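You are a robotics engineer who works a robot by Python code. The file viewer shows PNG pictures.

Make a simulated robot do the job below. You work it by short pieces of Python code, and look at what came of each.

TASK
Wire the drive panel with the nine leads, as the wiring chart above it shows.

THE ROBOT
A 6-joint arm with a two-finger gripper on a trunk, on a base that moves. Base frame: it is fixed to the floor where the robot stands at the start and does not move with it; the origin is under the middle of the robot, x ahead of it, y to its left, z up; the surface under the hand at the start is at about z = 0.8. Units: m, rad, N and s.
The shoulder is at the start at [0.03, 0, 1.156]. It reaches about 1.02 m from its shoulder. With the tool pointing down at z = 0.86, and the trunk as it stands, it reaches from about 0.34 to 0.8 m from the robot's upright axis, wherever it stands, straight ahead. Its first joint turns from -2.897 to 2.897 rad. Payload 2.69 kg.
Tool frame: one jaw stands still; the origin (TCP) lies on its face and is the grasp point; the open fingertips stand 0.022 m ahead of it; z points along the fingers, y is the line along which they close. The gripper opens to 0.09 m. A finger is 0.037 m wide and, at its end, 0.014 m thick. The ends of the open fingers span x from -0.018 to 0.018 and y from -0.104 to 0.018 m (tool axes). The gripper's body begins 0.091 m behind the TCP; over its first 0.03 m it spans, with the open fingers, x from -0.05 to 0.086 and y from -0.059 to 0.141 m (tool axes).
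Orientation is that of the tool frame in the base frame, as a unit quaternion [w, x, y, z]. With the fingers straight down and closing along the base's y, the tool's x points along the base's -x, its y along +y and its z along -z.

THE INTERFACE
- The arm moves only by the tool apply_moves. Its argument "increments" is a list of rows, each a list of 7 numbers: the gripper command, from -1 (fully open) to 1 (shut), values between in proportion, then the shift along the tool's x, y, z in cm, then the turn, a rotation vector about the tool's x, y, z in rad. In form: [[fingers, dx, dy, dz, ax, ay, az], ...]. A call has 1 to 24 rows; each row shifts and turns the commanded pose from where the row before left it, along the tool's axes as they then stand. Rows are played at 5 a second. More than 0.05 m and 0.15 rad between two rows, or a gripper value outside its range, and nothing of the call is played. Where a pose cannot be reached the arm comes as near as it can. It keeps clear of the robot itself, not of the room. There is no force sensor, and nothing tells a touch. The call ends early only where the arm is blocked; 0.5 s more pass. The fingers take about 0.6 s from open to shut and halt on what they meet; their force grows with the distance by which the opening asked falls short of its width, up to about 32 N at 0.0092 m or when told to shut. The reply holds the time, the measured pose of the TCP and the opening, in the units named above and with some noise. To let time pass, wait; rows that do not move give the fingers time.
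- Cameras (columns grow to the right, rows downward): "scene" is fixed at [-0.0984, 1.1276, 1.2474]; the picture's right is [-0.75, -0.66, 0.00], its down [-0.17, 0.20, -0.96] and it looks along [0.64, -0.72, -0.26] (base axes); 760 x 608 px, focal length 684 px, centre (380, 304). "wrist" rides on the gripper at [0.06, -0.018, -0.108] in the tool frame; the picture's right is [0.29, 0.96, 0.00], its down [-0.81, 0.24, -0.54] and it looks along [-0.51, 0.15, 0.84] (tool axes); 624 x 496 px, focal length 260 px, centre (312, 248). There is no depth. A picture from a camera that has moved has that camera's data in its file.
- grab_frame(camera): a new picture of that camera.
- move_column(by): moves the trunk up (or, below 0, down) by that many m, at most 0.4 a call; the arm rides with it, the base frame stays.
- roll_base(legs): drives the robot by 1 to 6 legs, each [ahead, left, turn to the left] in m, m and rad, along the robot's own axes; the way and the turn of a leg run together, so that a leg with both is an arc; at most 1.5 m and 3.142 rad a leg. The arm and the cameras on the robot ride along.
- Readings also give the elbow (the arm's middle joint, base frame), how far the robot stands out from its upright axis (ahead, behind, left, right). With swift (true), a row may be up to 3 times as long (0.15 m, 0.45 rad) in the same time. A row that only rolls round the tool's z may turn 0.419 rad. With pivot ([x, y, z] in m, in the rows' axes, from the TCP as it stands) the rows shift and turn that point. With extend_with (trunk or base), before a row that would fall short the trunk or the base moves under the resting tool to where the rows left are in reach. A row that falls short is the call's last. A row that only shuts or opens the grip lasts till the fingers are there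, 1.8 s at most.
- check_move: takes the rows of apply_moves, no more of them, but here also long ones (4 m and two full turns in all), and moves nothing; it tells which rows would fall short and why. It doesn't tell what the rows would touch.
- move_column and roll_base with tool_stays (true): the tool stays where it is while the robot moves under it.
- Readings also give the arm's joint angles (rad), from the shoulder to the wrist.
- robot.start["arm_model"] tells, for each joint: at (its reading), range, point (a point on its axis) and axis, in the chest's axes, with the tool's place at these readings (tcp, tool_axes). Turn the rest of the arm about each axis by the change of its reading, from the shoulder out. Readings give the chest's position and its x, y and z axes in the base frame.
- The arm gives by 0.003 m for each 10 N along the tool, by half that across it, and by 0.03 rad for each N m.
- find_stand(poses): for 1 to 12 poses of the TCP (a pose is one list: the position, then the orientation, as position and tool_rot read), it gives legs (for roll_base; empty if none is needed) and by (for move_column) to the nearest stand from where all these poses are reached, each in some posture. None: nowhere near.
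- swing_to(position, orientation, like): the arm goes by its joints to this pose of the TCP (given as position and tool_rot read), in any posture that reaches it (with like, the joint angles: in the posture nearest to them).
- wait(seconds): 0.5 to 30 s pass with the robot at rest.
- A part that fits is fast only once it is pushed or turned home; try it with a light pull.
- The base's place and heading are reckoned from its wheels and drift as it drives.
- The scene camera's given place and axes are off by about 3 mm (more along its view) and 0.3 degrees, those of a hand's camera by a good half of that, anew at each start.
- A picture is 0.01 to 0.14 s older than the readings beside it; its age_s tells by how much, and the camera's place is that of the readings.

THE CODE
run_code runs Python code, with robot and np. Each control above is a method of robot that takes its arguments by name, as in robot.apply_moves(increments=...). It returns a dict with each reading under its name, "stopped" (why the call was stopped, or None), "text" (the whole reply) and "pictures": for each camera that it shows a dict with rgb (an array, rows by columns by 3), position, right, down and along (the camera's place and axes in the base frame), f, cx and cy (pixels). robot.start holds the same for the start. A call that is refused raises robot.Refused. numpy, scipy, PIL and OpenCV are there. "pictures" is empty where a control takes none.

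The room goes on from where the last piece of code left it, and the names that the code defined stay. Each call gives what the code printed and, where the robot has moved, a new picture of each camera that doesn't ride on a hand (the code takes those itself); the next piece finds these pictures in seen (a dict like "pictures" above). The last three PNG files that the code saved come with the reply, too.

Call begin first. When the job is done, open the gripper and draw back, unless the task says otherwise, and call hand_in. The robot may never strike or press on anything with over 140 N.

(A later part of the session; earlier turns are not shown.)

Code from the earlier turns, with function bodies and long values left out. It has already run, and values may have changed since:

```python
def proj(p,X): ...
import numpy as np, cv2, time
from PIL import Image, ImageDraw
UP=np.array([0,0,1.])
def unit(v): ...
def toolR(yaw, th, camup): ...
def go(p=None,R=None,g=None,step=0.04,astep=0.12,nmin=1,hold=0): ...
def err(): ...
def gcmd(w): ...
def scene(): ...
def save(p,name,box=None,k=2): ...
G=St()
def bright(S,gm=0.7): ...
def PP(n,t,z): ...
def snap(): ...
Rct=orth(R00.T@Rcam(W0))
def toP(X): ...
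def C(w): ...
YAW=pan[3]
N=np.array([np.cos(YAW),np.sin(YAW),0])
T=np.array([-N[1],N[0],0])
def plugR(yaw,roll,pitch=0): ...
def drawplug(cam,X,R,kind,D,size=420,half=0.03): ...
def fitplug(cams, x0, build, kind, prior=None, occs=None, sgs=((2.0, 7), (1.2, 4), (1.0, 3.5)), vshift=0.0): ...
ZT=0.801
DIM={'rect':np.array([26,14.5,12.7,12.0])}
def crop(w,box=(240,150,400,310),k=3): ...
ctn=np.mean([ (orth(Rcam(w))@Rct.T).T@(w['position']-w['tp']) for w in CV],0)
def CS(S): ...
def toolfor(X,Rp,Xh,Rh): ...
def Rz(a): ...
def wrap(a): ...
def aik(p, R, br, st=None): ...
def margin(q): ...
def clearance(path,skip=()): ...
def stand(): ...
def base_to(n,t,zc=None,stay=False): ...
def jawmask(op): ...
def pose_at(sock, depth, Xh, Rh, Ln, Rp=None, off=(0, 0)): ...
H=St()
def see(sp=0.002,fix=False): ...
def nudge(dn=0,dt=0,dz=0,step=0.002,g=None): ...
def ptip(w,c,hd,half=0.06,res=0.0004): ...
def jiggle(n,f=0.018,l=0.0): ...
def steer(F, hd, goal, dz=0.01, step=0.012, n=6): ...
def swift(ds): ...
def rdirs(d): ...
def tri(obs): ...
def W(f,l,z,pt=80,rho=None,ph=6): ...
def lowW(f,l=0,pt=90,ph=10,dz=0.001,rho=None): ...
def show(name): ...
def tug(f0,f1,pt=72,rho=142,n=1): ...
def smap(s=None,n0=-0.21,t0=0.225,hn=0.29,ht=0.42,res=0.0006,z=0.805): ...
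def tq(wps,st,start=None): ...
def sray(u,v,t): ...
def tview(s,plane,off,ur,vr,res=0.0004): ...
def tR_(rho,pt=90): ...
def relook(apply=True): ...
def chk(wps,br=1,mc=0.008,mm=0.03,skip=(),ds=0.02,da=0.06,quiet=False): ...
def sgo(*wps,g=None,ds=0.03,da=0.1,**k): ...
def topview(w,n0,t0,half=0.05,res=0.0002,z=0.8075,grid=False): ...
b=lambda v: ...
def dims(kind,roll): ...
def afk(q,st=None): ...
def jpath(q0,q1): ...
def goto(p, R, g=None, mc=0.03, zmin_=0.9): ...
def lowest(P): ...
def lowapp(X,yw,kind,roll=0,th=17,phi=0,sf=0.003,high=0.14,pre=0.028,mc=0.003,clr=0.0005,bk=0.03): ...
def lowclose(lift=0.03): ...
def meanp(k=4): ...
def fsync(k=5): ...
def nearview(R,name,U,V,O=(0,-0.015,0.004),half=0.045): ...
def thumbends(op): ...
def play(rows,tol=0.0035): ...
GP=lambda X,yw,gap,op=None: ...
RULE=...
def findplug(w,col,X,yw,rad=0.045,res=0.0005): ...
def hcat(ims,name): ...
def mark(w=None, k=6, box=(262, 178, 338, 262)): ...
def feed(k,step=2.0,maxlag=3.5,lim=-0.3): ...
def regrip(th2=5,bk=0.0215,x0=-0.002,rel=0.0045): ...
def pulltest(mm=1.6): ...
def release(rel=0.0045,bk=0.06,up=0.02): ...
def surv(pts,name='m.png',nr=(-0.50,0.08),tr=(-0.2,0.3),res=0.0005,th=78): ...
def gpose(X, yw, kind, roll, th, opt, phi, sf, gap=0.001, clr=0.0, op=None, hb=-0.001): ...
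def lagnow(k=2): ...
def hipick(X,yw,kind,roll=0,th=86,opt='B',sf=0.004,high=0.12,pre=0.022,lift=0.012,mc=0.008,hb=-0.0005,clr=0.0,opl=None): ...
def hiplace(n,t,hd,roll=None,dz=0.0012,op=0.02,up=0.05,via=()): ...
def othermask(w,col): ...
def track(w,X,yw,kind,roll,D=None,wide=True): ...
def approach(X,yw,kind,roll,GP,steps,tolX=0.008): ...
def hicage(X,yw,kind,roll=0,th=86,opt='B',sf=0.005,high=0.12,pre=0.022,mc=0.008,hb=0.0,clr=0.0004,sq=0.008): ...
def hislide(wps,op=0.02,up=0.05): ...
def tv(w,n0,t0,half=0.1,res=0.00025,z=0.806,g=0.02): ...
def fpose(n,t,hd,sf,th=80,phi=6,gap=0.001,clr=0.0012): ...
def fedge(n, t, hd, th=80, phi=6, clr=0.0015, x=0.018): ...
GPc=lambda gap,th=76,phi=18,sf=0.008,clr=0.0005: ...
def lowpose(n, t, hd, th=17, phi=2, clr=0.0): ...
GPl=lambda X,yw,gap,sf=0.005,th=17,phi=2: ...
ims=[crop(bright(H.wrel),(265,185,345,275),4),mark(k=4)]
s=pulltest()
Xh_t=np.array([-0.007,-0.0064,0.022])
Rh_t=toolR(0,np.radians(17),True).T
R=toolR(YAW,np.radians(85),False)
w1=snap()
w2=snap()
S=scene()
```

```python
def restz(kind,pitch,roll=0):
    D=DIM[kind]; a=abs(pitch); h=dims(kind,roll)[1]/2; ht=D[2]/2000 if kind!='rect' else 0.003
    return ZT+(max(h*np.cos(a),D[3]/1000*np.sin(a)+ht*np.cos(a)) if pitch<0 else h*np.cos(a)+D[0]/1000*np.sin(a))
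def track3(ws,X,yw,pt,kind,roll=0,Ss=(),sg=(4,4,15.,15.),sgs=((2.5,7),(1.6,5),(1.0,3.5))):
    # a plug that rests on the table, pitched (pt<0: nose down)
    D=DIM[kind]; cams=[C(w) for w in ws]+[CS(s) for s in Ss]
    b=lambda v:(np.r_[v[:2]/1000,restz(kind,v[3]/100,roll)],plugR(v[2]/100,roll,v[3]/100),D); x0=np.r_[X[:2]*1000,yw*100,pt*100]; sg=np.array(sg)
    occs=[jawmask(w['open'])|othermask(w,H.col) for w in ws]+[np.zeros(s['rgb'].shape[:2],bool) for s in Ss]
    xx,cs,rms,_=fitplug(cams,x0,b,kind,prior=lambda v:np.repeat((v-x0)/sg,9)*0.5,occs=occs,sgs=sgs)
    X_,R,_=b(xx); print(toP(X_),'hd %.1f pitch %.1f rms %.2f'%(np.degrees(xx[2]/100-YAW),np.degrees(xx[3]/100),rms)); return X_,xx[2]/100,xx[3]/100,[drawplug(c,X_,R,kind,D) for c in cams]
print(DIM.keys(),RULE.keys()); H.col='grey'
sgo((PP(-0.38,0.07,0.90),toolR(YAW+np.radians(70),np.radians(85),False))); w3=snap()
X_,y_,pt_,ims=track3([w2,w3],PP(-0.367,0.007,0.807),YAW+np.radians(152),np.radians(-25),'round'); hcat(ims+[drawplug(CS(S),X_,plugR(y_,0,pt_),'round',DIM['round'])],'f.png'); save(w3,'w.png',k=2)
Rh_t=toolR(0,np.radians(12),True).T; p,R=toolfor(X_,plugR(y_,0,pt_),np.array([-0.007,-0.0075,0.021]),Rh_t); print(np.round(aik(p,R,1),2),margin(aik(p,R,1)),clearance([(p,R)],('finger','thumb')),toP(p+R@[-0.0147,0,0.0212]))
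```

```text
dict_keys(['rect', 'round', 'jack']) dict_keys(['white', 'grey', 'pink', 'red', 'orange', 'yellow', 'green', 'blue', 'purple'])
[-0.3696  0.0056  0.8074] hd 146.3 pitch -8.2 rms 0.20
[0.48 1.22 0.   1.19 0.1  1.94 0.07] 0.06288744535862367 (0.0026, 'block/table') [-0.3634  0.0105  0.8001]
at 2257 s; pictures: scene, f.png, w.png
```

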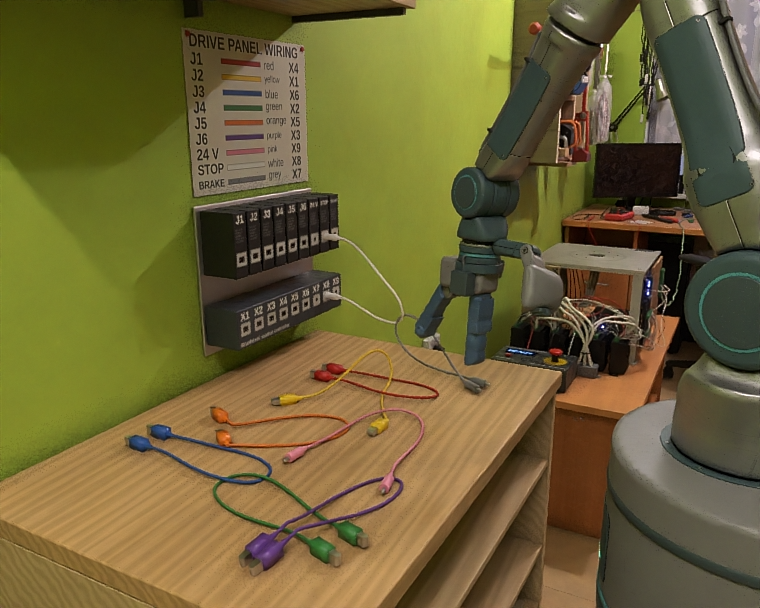

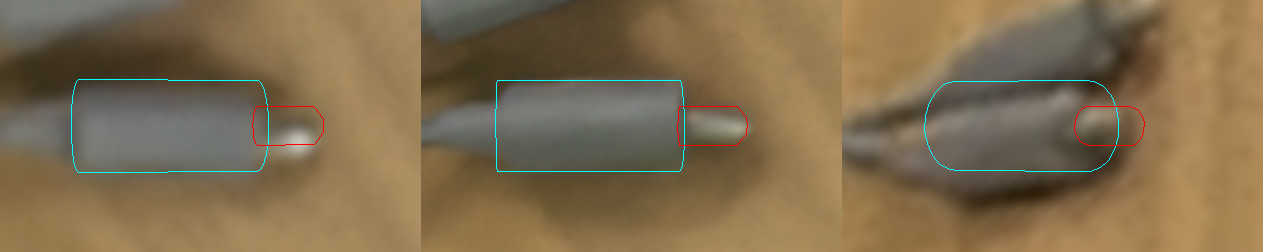

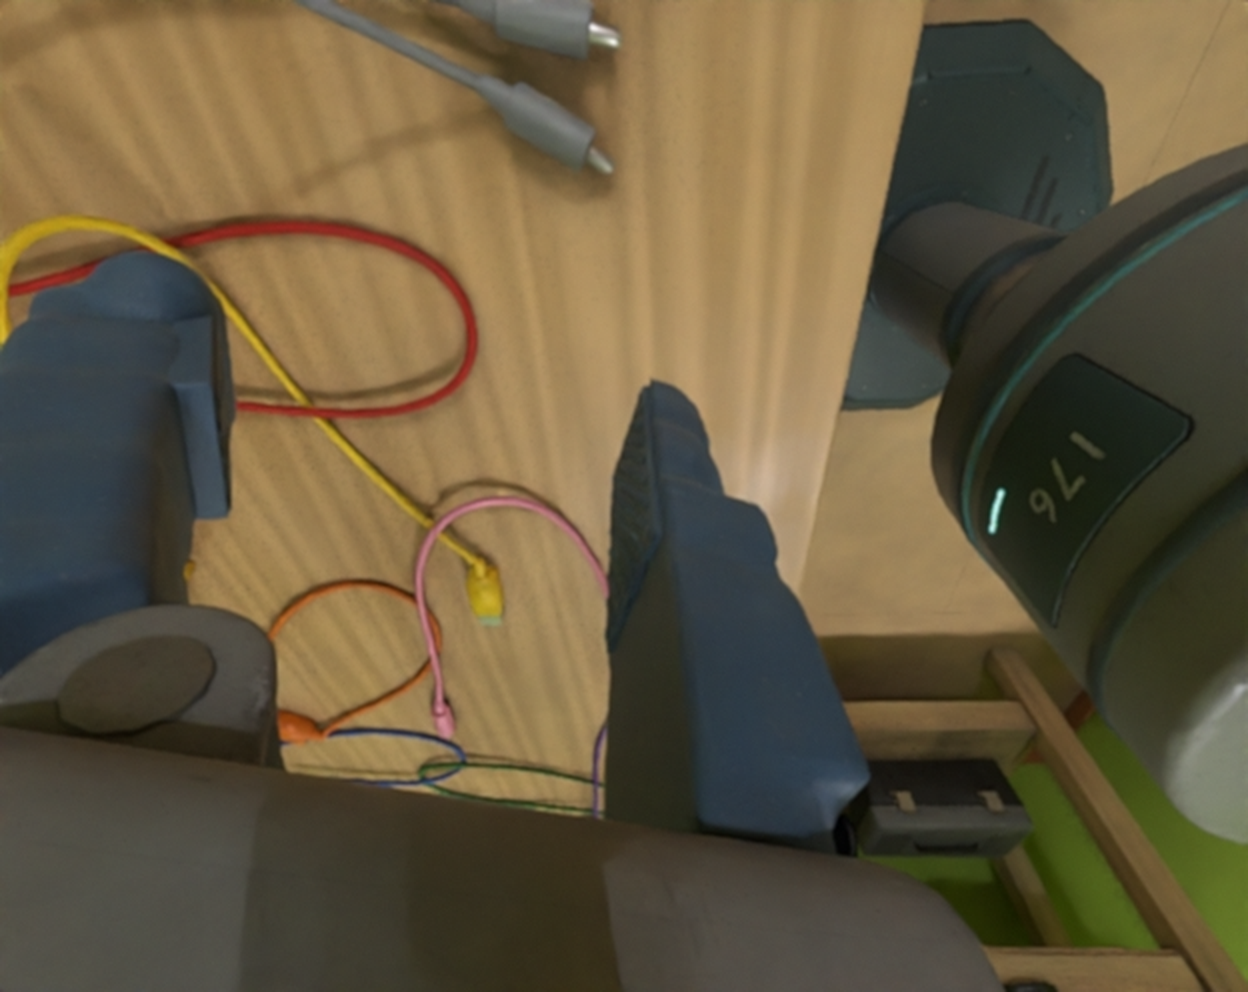

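```python
def ray(c,uv):
    d=c['along']+c['right']*(uv[0]-c['cx'])/c['f']+c['down']*(uv[1]-c['cy'])/c['f']; return c['position'],unit(d)
def tri(rays):
    A=sum(np.eye(3)-np.outer(d,d) for o,d in rays); b=sum((np.eye(3)-np.outer(d,d))@o for o,d in rays); X=np.linalg.solve(A,b)
    return X,[round(float(np.linalg.norm(np.cross(X-o,d))*1000),1) for o,d in rays]
def rayto(c,P): return c['position'],unit(P-c['position'])
c2,c3,cs=C(w2),C(w3),CS(S)
tip,r1=tri([rayto(c2,PP(-0.376,0.0115,0.805)),ray(c3,(305,85)),ray(cs,(481.1,390))]); nk,r2=tri([rayto(c2,PP(-0.3385,-0.0125,0.805)),ray(c3,(237.5,41)),ray(cs,(461.7,378.6))])
print(toP(tip),r1,toP(nk),r2); d=unit(tip-nk); print(np.linalg.norm(tip-nk),np.degrees(np.arctan2(d@T,d@N)),np.degrees(np.arcsin(d[2])))
X_,y_,pt_,ims=track3([w2,w3],tip-d*0.0095,np.arctan2(d[1],d[0]),np.arcsin(d[2]),'round',sg=(1.5,1.5,4,4),sgs=((1.6,5),(1.0,3.5))); hcat(ims+[drawplug(cs,X_,plugR(y_,0,pt_),'round',DIM['round'])],'f.png')
```

```text
[-0.3766  0.0104  0.8087] [0.5, 0.6, 0.3] [-0.3373 -0.0132  0.8114] [2.7, 2.0, 4.7]
0.04592590980927936 148.9259591128857 -3.3391839781707113
[-0.3697  0.0057  0.8075] hd 146.6 pitch -6.2 rms 0.19
at 2257 s; pictures: f.png
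```

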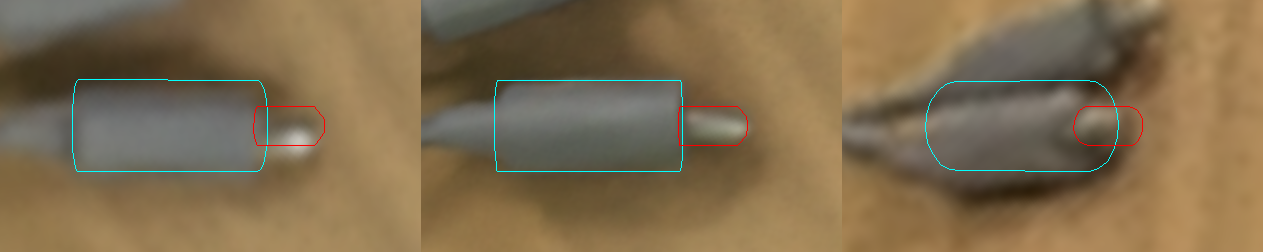

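```python
def lookat(P,hd,el,dist,uv=(250,215),up=False):
    # tool pose whose camera sees P at pixel uv, from elevation el (deg), looking along heading hd
    dc=unit(Rct@np.array([(uv[0]-312)/260,(uv[1]-248)/260,1.])); a=np.arctan2(dc[0],dc[2]); th=np.radians(el)+(a if up else -a)
    R=toolR(YAW+np.radians(hd),th,up); d=R@dc; h=np.arctan2(d[1],d[0]); R=Rz(wrap(YAW+np.radians(hd)-h))@R; d=R@dc
    return P-d*dist-R@ctn,R
P=PP(-0.355,-0.005,0.812)
for hd in (-123,-100,57):
    p,R=lookat(P,hd,40,0.21); print(hd,toP(p),margin(aik(p,R,1)),clearance([(p,R)]),lowest([(p,R)]))
p,R=lookat(P,-110,40,0.21); goto(G.cp+UP*0.03,G.cR); goto(p,R,zmin_=0.84); w4=snap(); save(w4,'w.png',(130,130,400,330),5); print(proj(C(w4),P[None]))
```

```text
-123 [-0.2923  0.0358  0.8684] 0.644942998595581 (0.0403, 'finger/table') 0.8412820904382622
-100 [-0.3133  0.0571  0.8684] 0.4532023060713657 (0.0403, 'finger/table') 0.8412820904382622
57 [-0.4177 -0.0458  0.8684] 0.42610320452866457 (0.0403, 'finger/table') 0.8412820904382622
[[247.6303 215.4372]]
at 2264 s; pictures: scene, w.png
```

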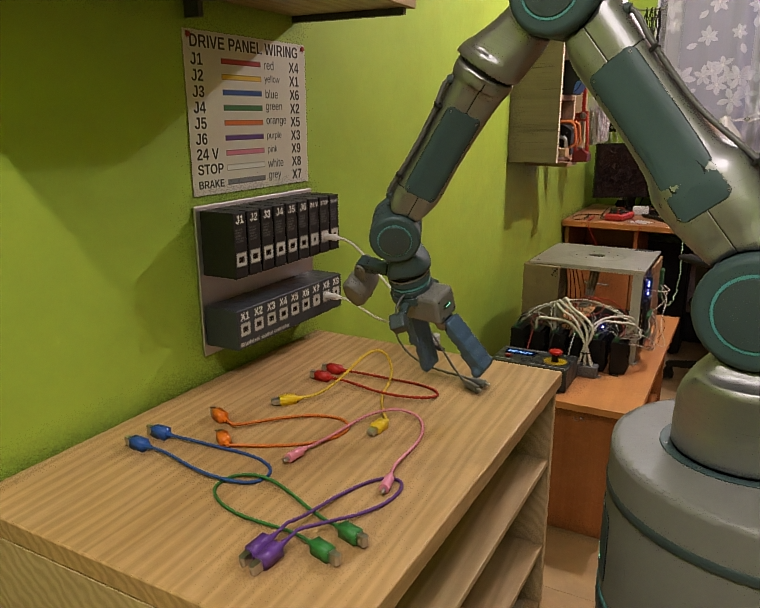

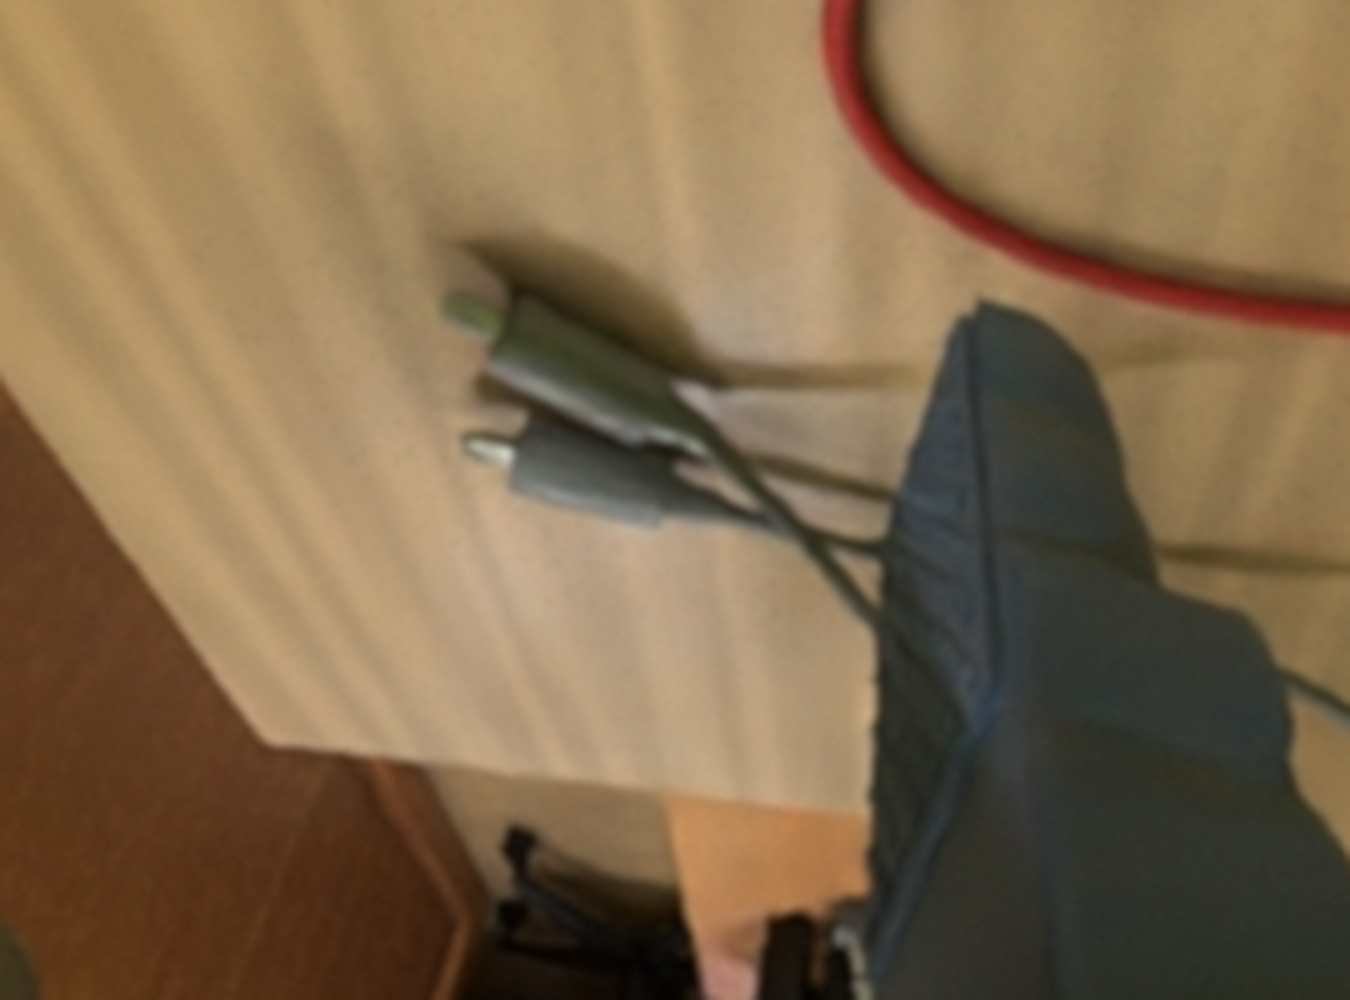

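```python
c4=C(w4); f4=lambda u,v:(130+u/5,130+v/5)
tip,r1=tri([rayto(c2,PP(-0.376,0.0115,0.805)),ray(c3,(305,85)),ray(c4,f4(445,303))]); nk,r2=tri([rayto(c2,PP(-0.3385,-0.0125,0.805)),ray(c3,(237.5,41)),ray(c4,f4(705,437))])
print(toP(tip),r1,toP(nk),r2); d=unit(tip-nk); print(np.linalg.norm(tip-nk),np.degrees(np.arctan2(d@T,d@N)),np.degrees(np.arcsin(d[2])))
X_,y_,pt_,ims=track3([w3,w4],tip-d*0.0095,np.arctan2(d[1],d[0]),np.arcsin(d[2]),'round',sg=(1.5,1.5,4,4),sgs=((1.6,5),(1.0,3.5))); hcat(ims,'f.png')
def trace(c1,uvs,c2,poly):
    # points picked in view 1 matched to a polyline picked in view 2
    poly=np.array(poly,float); Q=np.concatenate([np.linspace(a,b,30) for a,b in zip(poly[:-1],poly[1:])]); out=[]
    for r in uvs:
        r=r if isinstance(r[0],np.ndarray) else ray(c1,r)
        L=[tri([r,ray(c2,q)]) for q in Q]; k=int(np.argmin([sum(l[1]) for l in L])); out.append(L[k][0]); print(toP(L[k][0]),L[k][1])
    return np.array(out)
c1=C(w1); up_poly=[(360+u/7,280+v/7) for u,v in ((712,690),(650,600),(580,490),(520,390),(450,310),(380,260),(320,243),(280,260))]
trace(c1,[rayto(c1,PP(n,t,0.805)) for n,t in ((-0.32,-0.022),(-0.29,-0.040),(-0.24,-0.069),(-0.2,-0.087),(-0.16,-0.099))],cs,up_poly)
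print(toP(tri([rayto(c1,PP(-0.132,-0.099,0.805)),rayto(c2,PP(-0.108,-0.060,0.805)),ray(cs,(360+285/7,280+270/7))])[0]))
```

```text
[-0.3763  0.0112  0.8051] [0.4, 0.6, 0.3] [-0.3383 -0.0129  0.8048] [0.4, 0.9, 0.5]
0.04497612705215384 147.61533955153146 0.3119216305981404
[-0.3701  0.0056  0.8075] hd 147.3 pitch -2.4 rms 0.22
[-0.321  -0.0202  0.8199] [0.0, 0.0]
[-0.296  -0.0336  0.8393] [0.1, 0.1]
[-0.2625 -0.0508  0.8679] [0.1, 0.1]
[-0.2389 -0.0593  0.883 ] [0.1, 0.1]
[-0.2158 -0.0646  0.8916] [0.0, 0.0]
[-0.1877 -0.0699  0.8819]
at 2264 s; pictures: f.png
```

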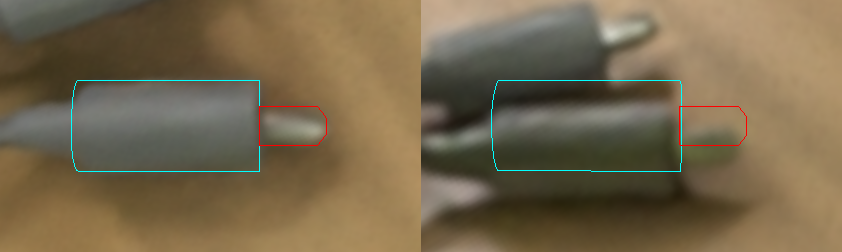

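```python
Pc=PP(-0.3155,-0.0235,0.8245); R=toolR(YAW+np.radians(152),np.radians(62),True); pg=Pc-R@[-0.005,-0.005,0.002]
print(toP(pg+R@[-0.0147,0,0.0212]),margin(aik(pg,R,1)),clearance([(pg,R)],('finger','thumb')))
go(G.cp+UP*0.07,step=0.03); goto(pg+UP*0.10,R,g=gcmd(0.022),zmin_=0.88); sgo((pg+UP*0.035,R),skip=('finger','thumb')); w=snap()
def overlay(w,pts,box=(180,100,440,360),k=3,c=None):
    c=C(w) if c is None else c; I=crop(bright(w),box,k); d=ImageDraw.Draw(I)
    for u,v in (proj(c,np.array(pts))-box[:2])*k: d.ellipse([u-4,v-4,u+4,v+4],outline='red')
    return I
cab=[X_,PP(-0.3383,-0.0129,0.8075),Pc,PP(-0.296,-0.0336,0.8393),PP(-0.2625,-0.0508,0.8679)]
overlay(w,cab).save('w.png'); save(scene(),'s.png',(360,230,560,420),5)
```

```text
[-0.3135 -0.0189  0.803 ] 0.8028095972840799 (0.0792, 'block/table')
at 2269 s; pictures: scene, w.png, s.png
```

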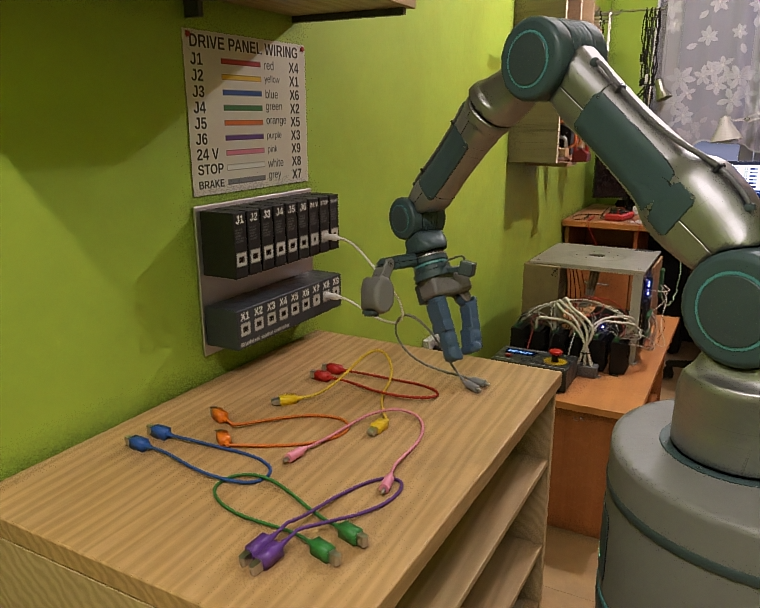

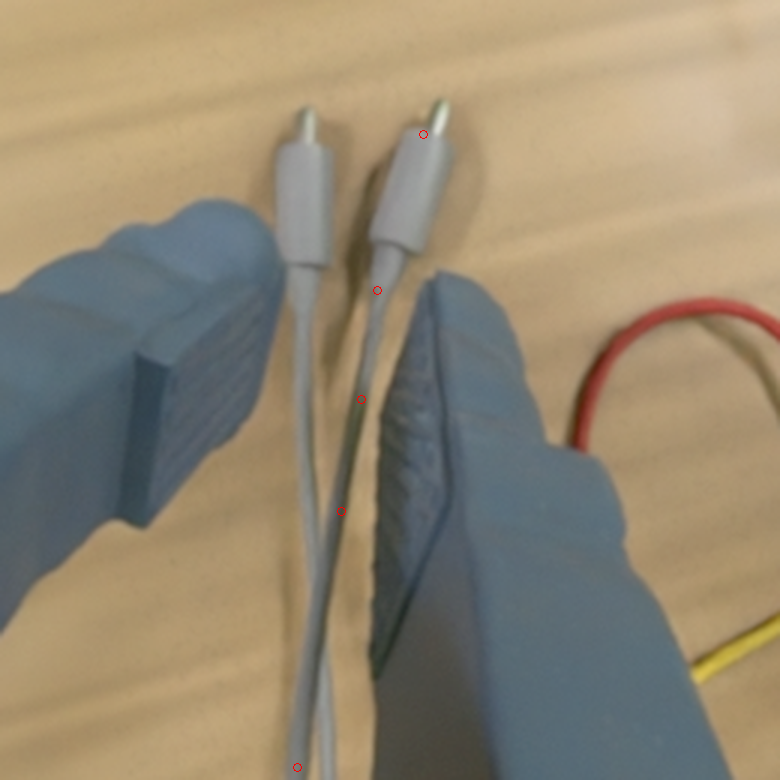

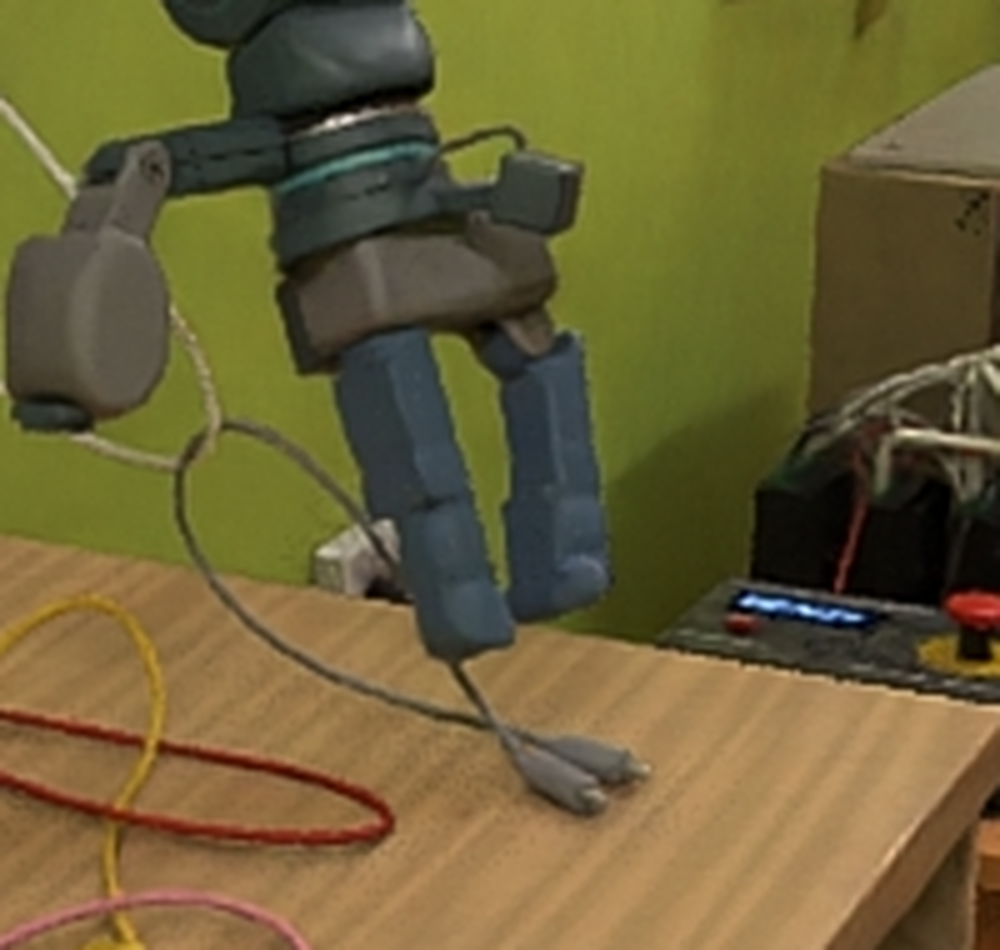

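```python
go(pg+UP*0.01,g=gcmd(0.014),step=0.008); lg=lagnow(); go(pg-UP*0.0015-lg,step=0.004); w0=snap(); print(err(),lg*1000)
go(g=gcmd(0.007),hold=2); go(g=1,hold=3); print(G.open); wg=snap(); go(G.cp+UP*0.03,step=0.008); w1=snap(); print(G.open)
hcat([crop(bright(w_),(220,110,400,330),3.5) for w_ in (w0,wg,w1)],'w.png'); save(scene(),'s.png',(400,280,540,420),7)
```

```text
meas-cmd mm [ 0.9 -3.  -2.3] mrad [-2.8 -4.8 -0.9] [ 3.3625 -2.0187 -2.6633]
0.0023
0.0023
at 2276 s; pictures: scene, w.png, s.png
```

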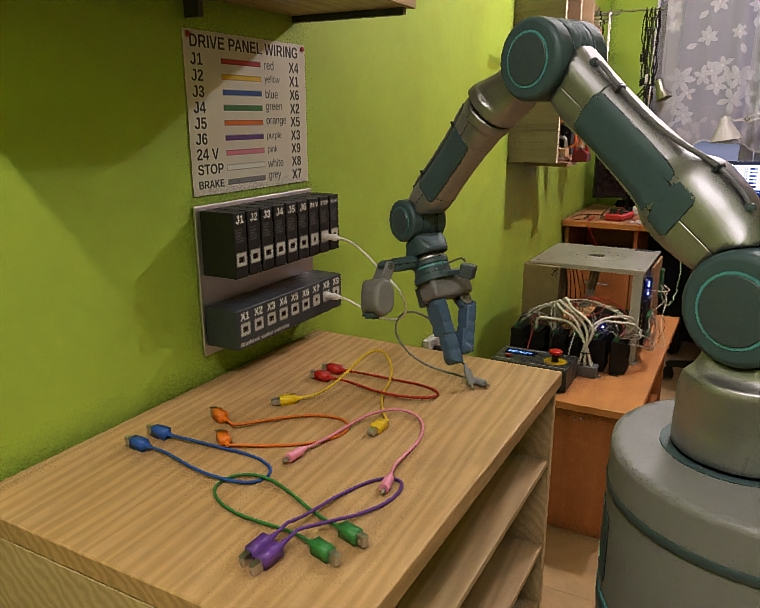

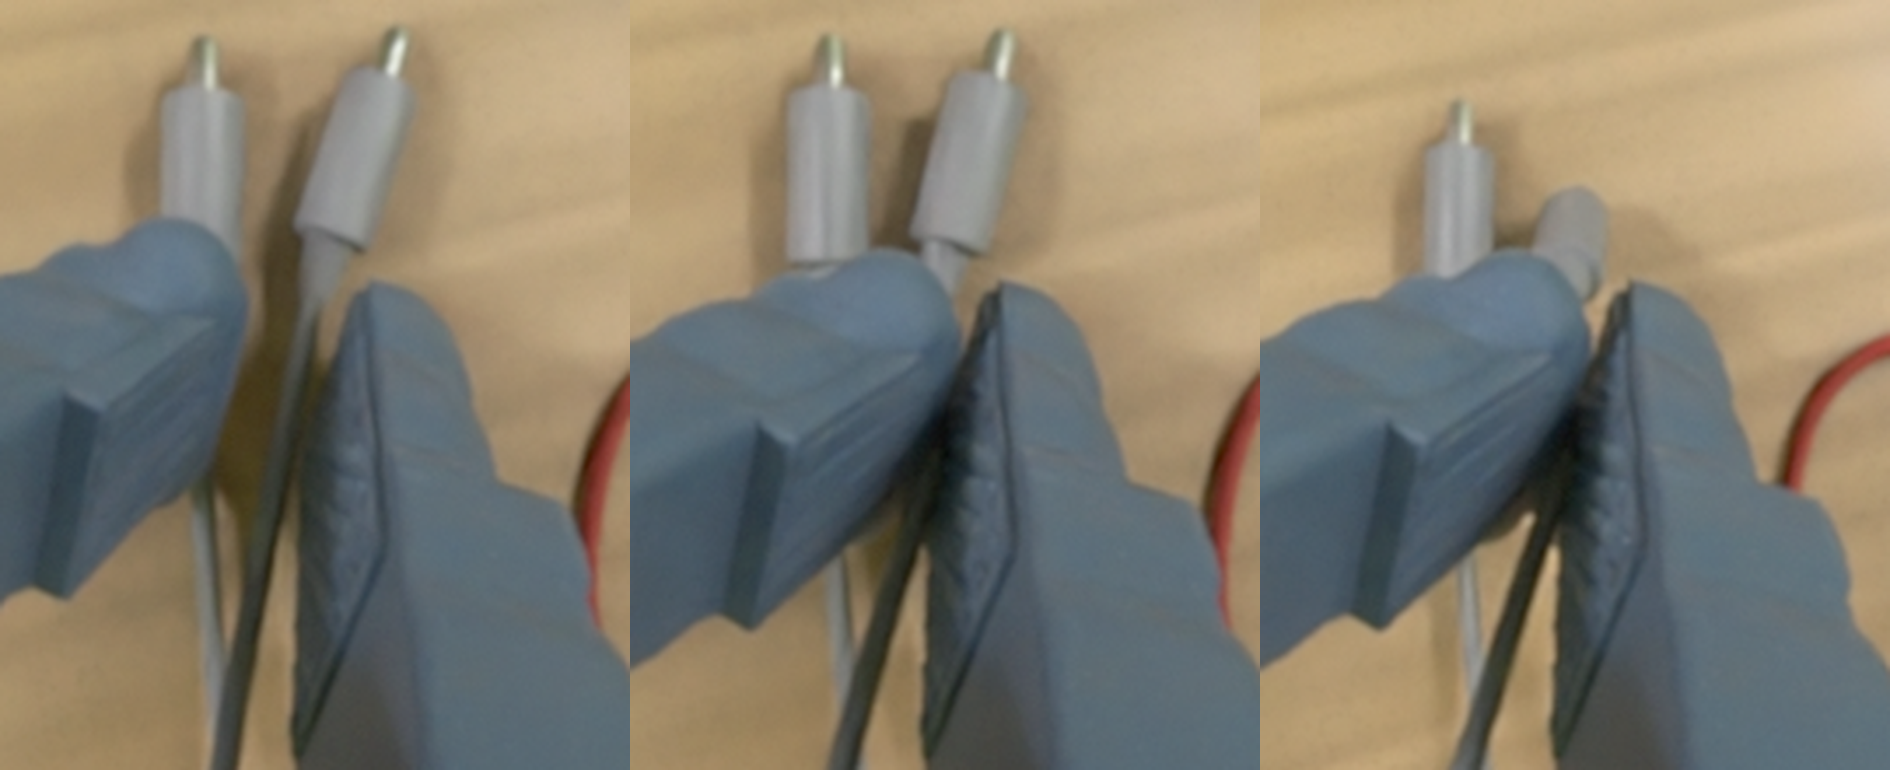

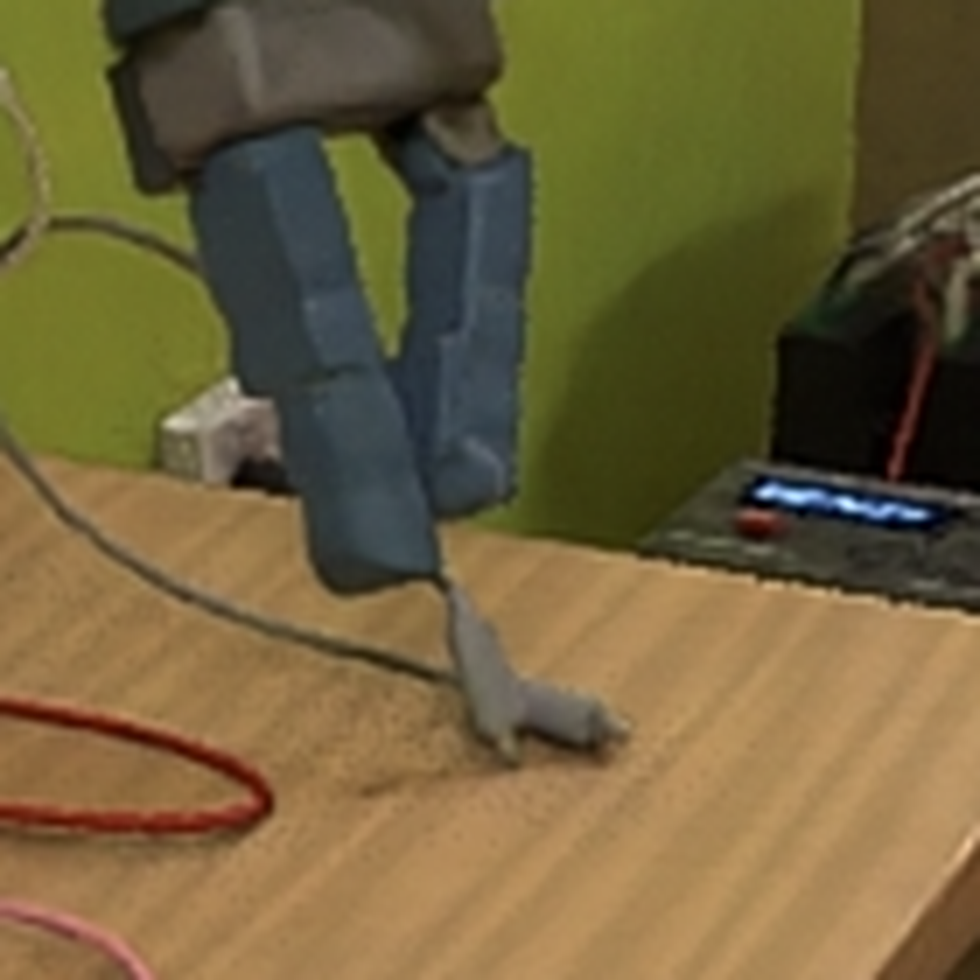

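```python
RA=lambda hd,th:toolR(YAW+np.radians(hd),np.radians(th),True)
wps=[(PP(-0.39,-0.04,0.89),RA(170,60)),(PP(-0.46,-0.08,0.90),RA(185,60)),(PP(-0.52,-0.11,0.91),RA(185,60)),(PP(-0.60,-0.14,0.92),RA(185,60)),(PP(-0.66,-0.17,0.93),RA(185,60))]
chk(wps); ims=[]
for wp in wps[:3]: sgo(wp,ds=0.012); ims.append(crop(scene(),(320,220,640,440),2))
hcat(ims,'s.png'); print(G.open)
```

```text
margin 0.37 (0.0359, 'finger/table')
0.0023
at 2284 s; pictures: scene, s.png
```

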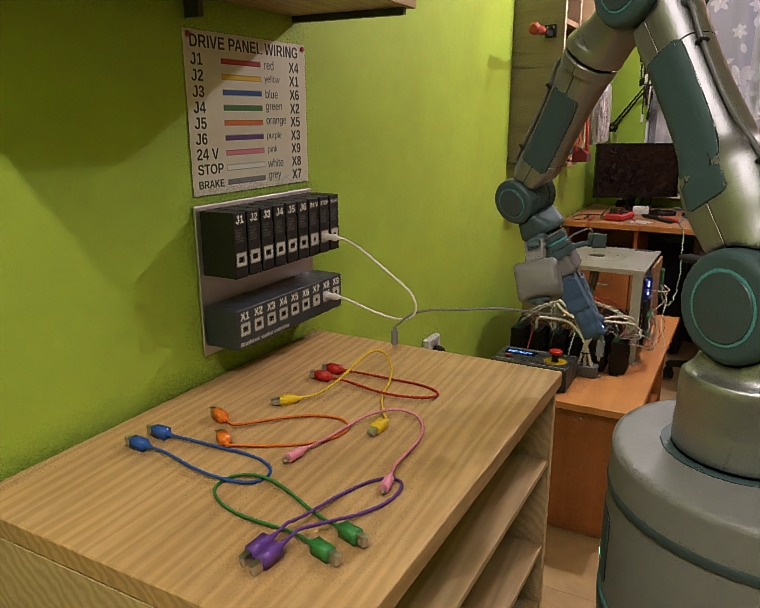

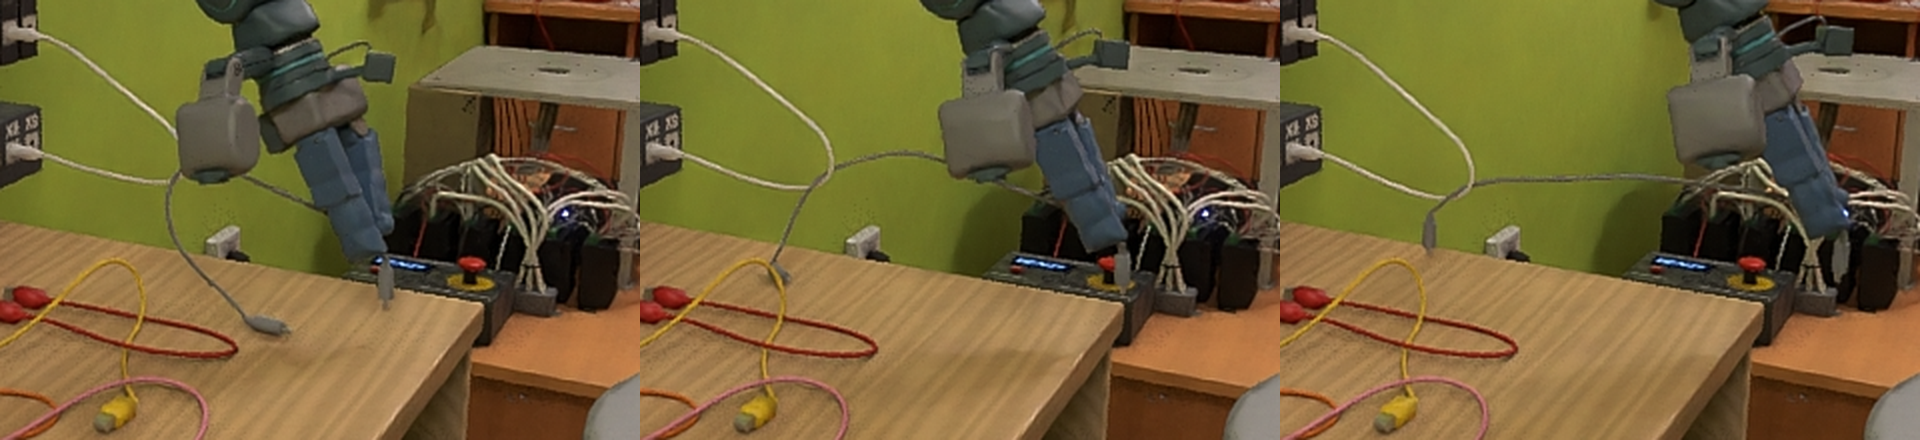

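```python
ims=[]
for wp in [(PP(-0.56,-0.10,0.92),RA(180,55)),(PP(-0.60,-0.10,0.93),RA(180,50)),(PP(-0.63,-0.10,0.93),RA(180,50))]: sgo(wp,ds=0.008); ims.append(crop(scene(),(320,220,640,440),2))
hcat(ims,'s.png'); print(G.open)
```

```text
0.0023
at 2293 s; pictures: scene, s.png
```

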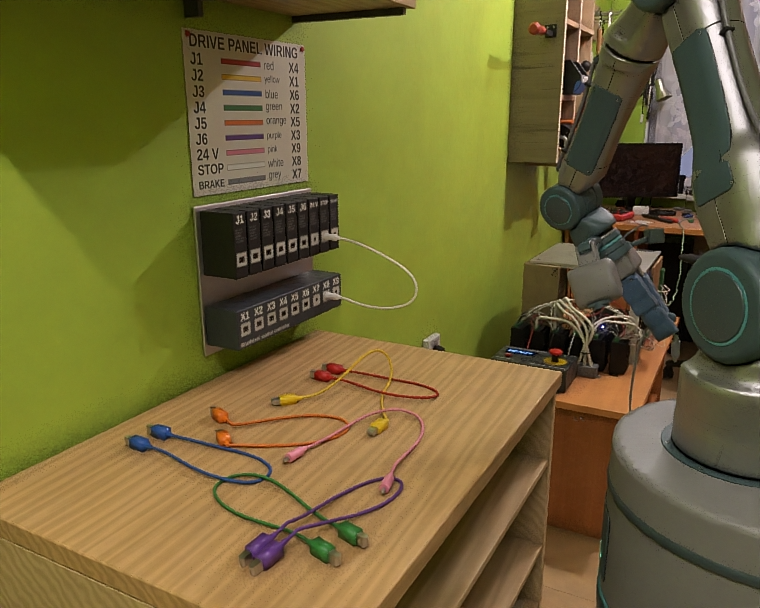

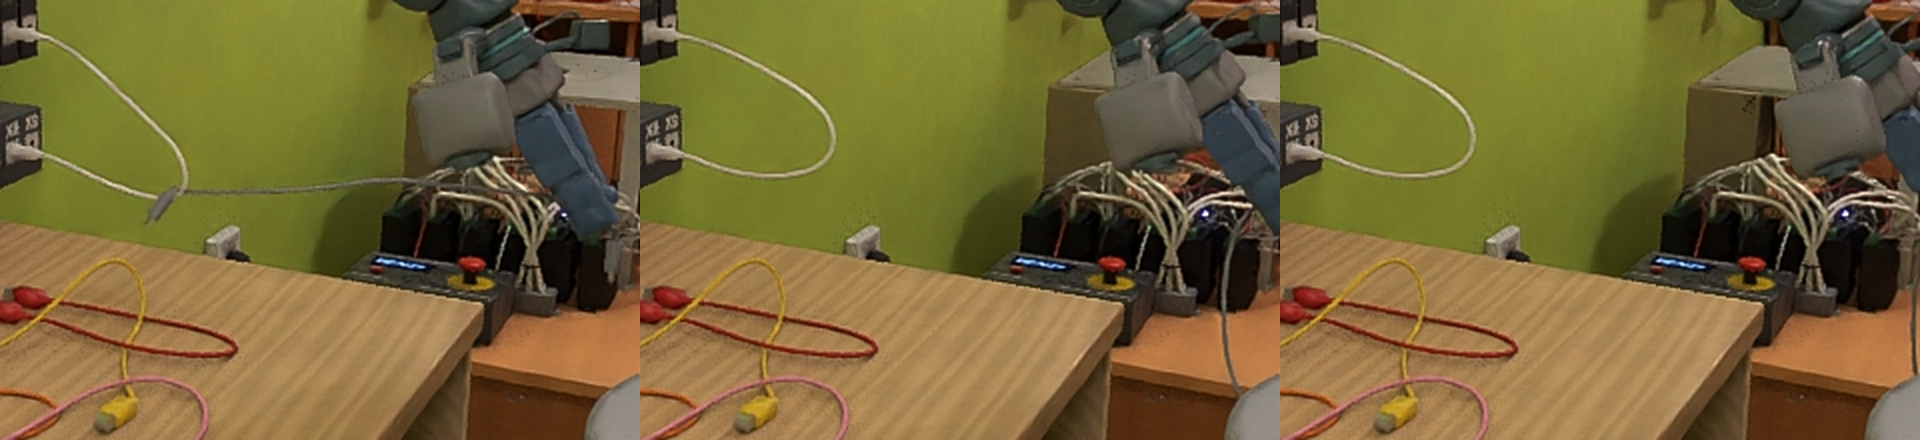

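```python
wps=[(PP(-0.58,-0.13,1.10),RA(170,50)),(PP(-0.52,-0.13,1.27),RA(130,50)),(PP(-0.44,-0.08,1.29),RA(80,50)),(PP(-0.38,0.0,1.28),RA(45,50))]
for zc in (1.05,1.15,1.25): print(zc,[round(float(margin(aik(p,R,1,(-0.785,0.2,zc)))),2) for p,R in wps+[(PP(-0.33,-0.01,1.1),RA(20,55)),(PP(-0.27,-0.035,0.97),RA(10,60)),(PP(-0.18,-0.035,0.83),RA(5,62))]])
chk(wps); sgo(*wps,ds=0.015,da=0.06); robot.wait(seconds=2); print(G.open)
```

```text
1.05 [0.37, -0.26, -0.05, 0.46, 0.49, 0.4, 0.19]
1.15 [0.6, 0.01, 0.19, 0.65, 0.35, 0.28, 0.16]
1.25 [0.56, 0.24, 0.41, 0.48, 0.28, 0.27, 0.19]
margin -0.26 (0.1144, 'block/shelf')
Traceback (most recent call last):
  File "code282", line 3, in <module>
    chk(wps); sgo(*wps,ds=0.015,da=0.06); robot.wait(seconds=2); print(G.open)
    ~~~^^^^^
  File "code225", line 4, in chk
    if m<mm or cl[0]<mc: raise RuntimeError('path not safe')
                         ^^^^^^^^^^^^^^^^^^^^^^^^^^^^^^^^^^^
RuntimeError: path not safe
at 2293 s; pictures: none, as the robot has not moved
```

```python
sgo((PP(-0.62,-0.12,0.96),RA(175,50)),ds=0.015); base_to(stand()[0],stand()[1],1.25); print(stand(),toP(G.p),G.open)
wps=[(PP(-0.58,-0.13,1.27),RA(160,50)),(PP(-0.52,-0.13,1.29),RA(130,50)),(PP(-0.44,-0.08,1.29),RA(80,50)),(PP(-0.38,0.0,1.28),RA(45,50))]
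chk(wps); sgo(*wps,ds=0.015,da=0.06); robot.wait(seconds=2); print(G.open)
```

```text
[-0.785   0.1961  1.2492] [-0.6183 -0.1217  1.1544] 0.0023
margin 0.20 (0.1144, 'block/shelf')
0.0023
at 2315 s; pictures: scene
```

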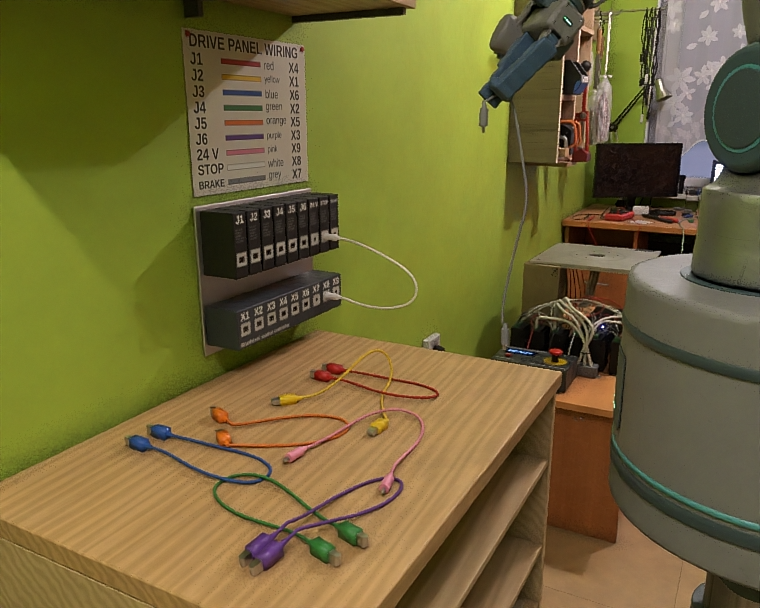

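```python
ims=[]
for wp in [(PP(-0.35,0.15,1.245),RA(30,50)),(PP(-0.35,0.14,1.215),RA(25,50)),(PP(-0.35,0.07,1.17),RA(15,50)),(PP(-0.33,0.0,1.09),RA(10,55))]:
    sgo(wp,ds=0.01,da=0.05); robot.wait(seconds=1); ims.append(crop(scene(),(330,100,560,460),2))
hcat(ims,'s.png')
```

```text
at 2337 s; pictures: scene, s.png
```

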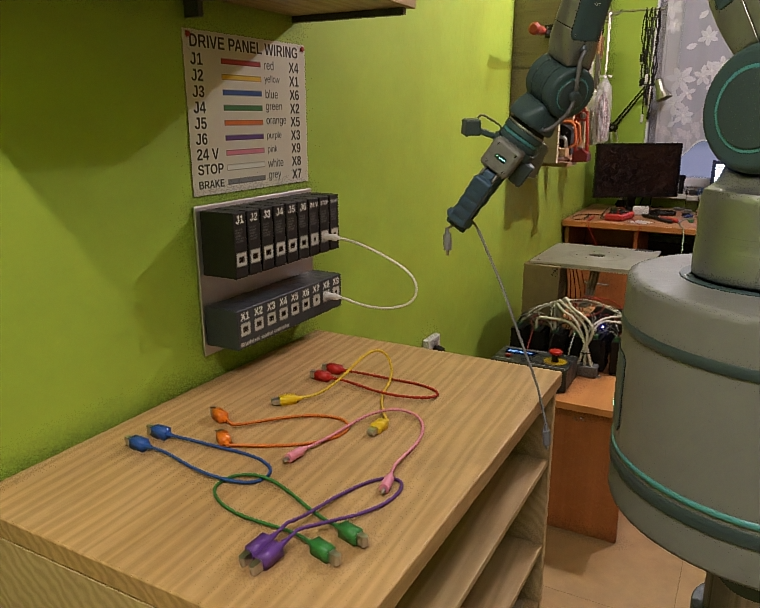

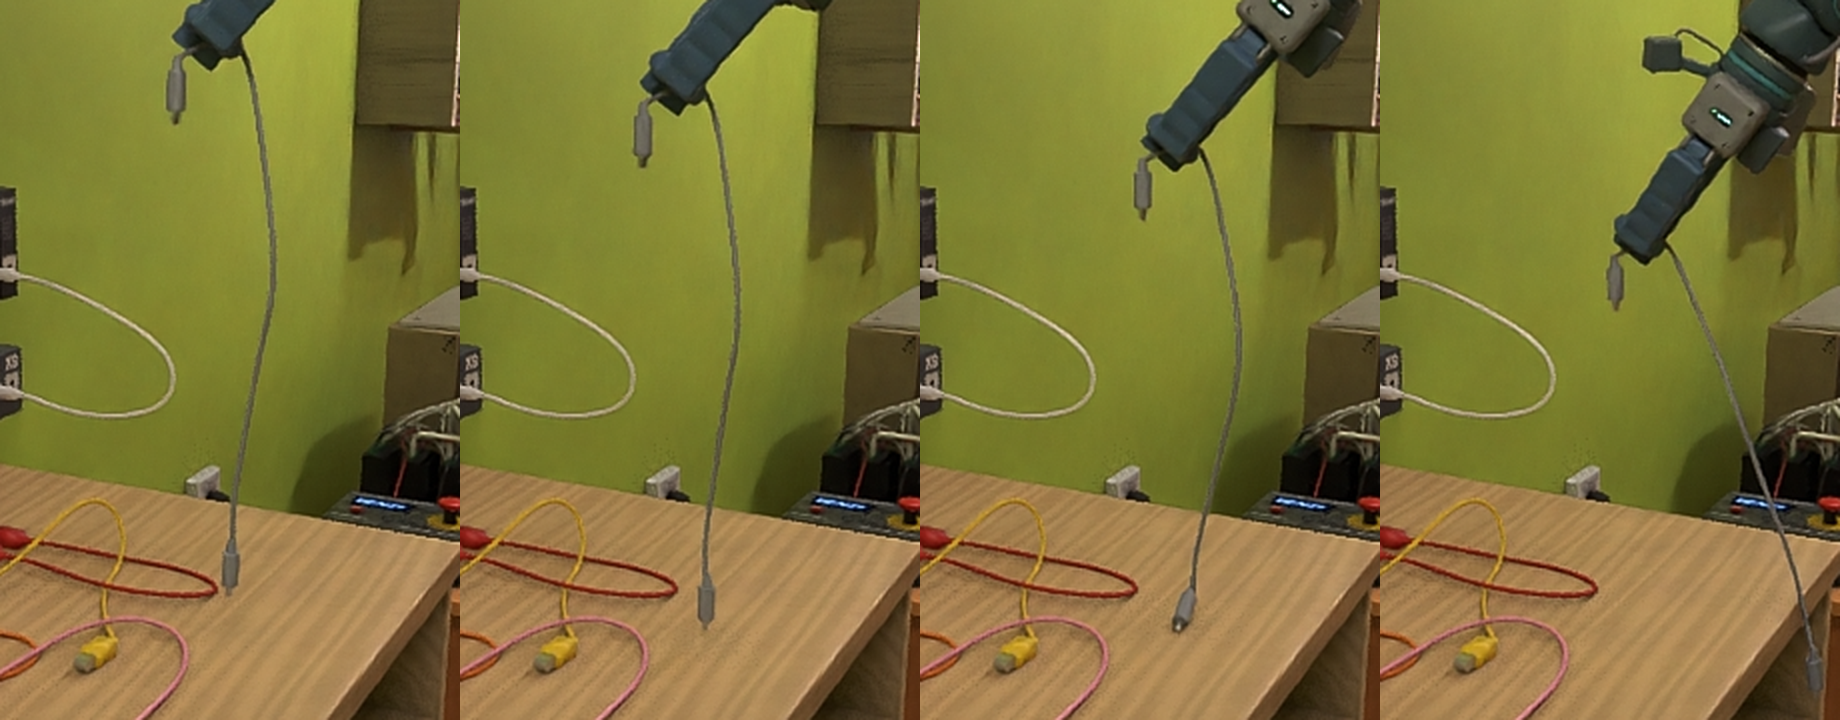

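```python
wps=[(PP(-0.42,0.0,1.16),RA(15,50)),(PP(-0.46,0.0,1.29),RA(50,50)),(PP(-0.44,0.05,1.30),RA(120,62)),(PP(-0.38,0.15,1.29),RA(190,70)),(PP(-0.31,0.34,1.28),RA(261,60))]
print([round(float(margin(aik(p,R,1))),2) for p,R in wps]); chk(wps); sgo(*wps,ds=0.012,da=0.05); robot.wait(seconds=3); print(G.open)
rest=[(PP(-0.30,0.35,1.225),RA(261,60)),(PP(-0.315,0.27,1.16),RA(261,55)),(PP(-0.33,0.17,1.11),RA(261,50)),(PP(-0.345,0.07,1.01),RA(261,40)),(PP(-0.355,0.01,0.92),RA(261,30)),(PP(-0.36,-0.02,0.86),RA(261,25)),(PP(-0.357,-0.005,0.83),RA(261,25))]
print([round(float(margin(aik(p,R,1))),2) for p,R in rest])
```

```text
[0.05, 0.39, 0.47, 0.55, 0.54]
margin 0.05 (0.0265, 'wrist/shelf')
0.0017
[0.65, 0.66, 0.5, 0.45, 0.55, 0.67, 0.72]
at 2368 s; pictures: scene
```

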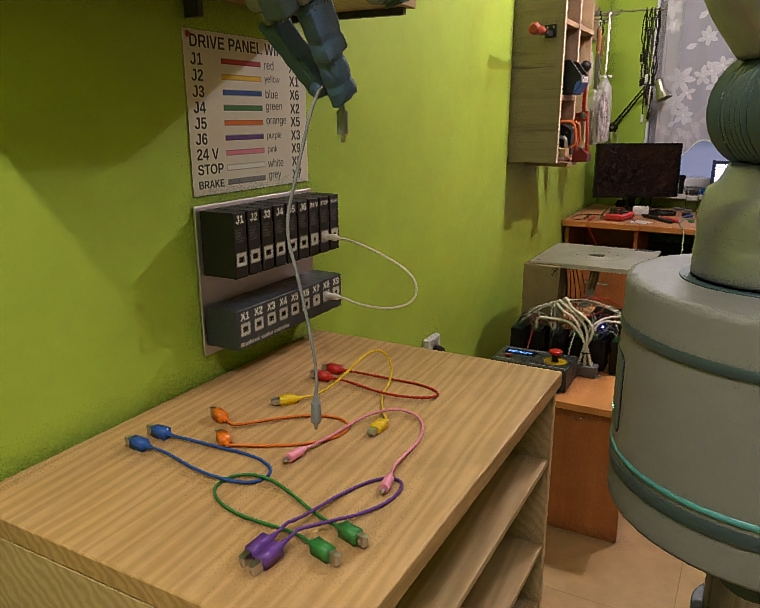

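```python
ims=[]
for wp in rest[:4]:
    sgo(wp,ds=0.01,da=0.05); ims.append(crop(scene(),(250,100,560,540),1.6)); print(G.open)
hcat(ims,'s.png')
```

```text
0.0017
0.0017
0.0017
0.0017
at 2385 s; pictures: scene, s.png
```

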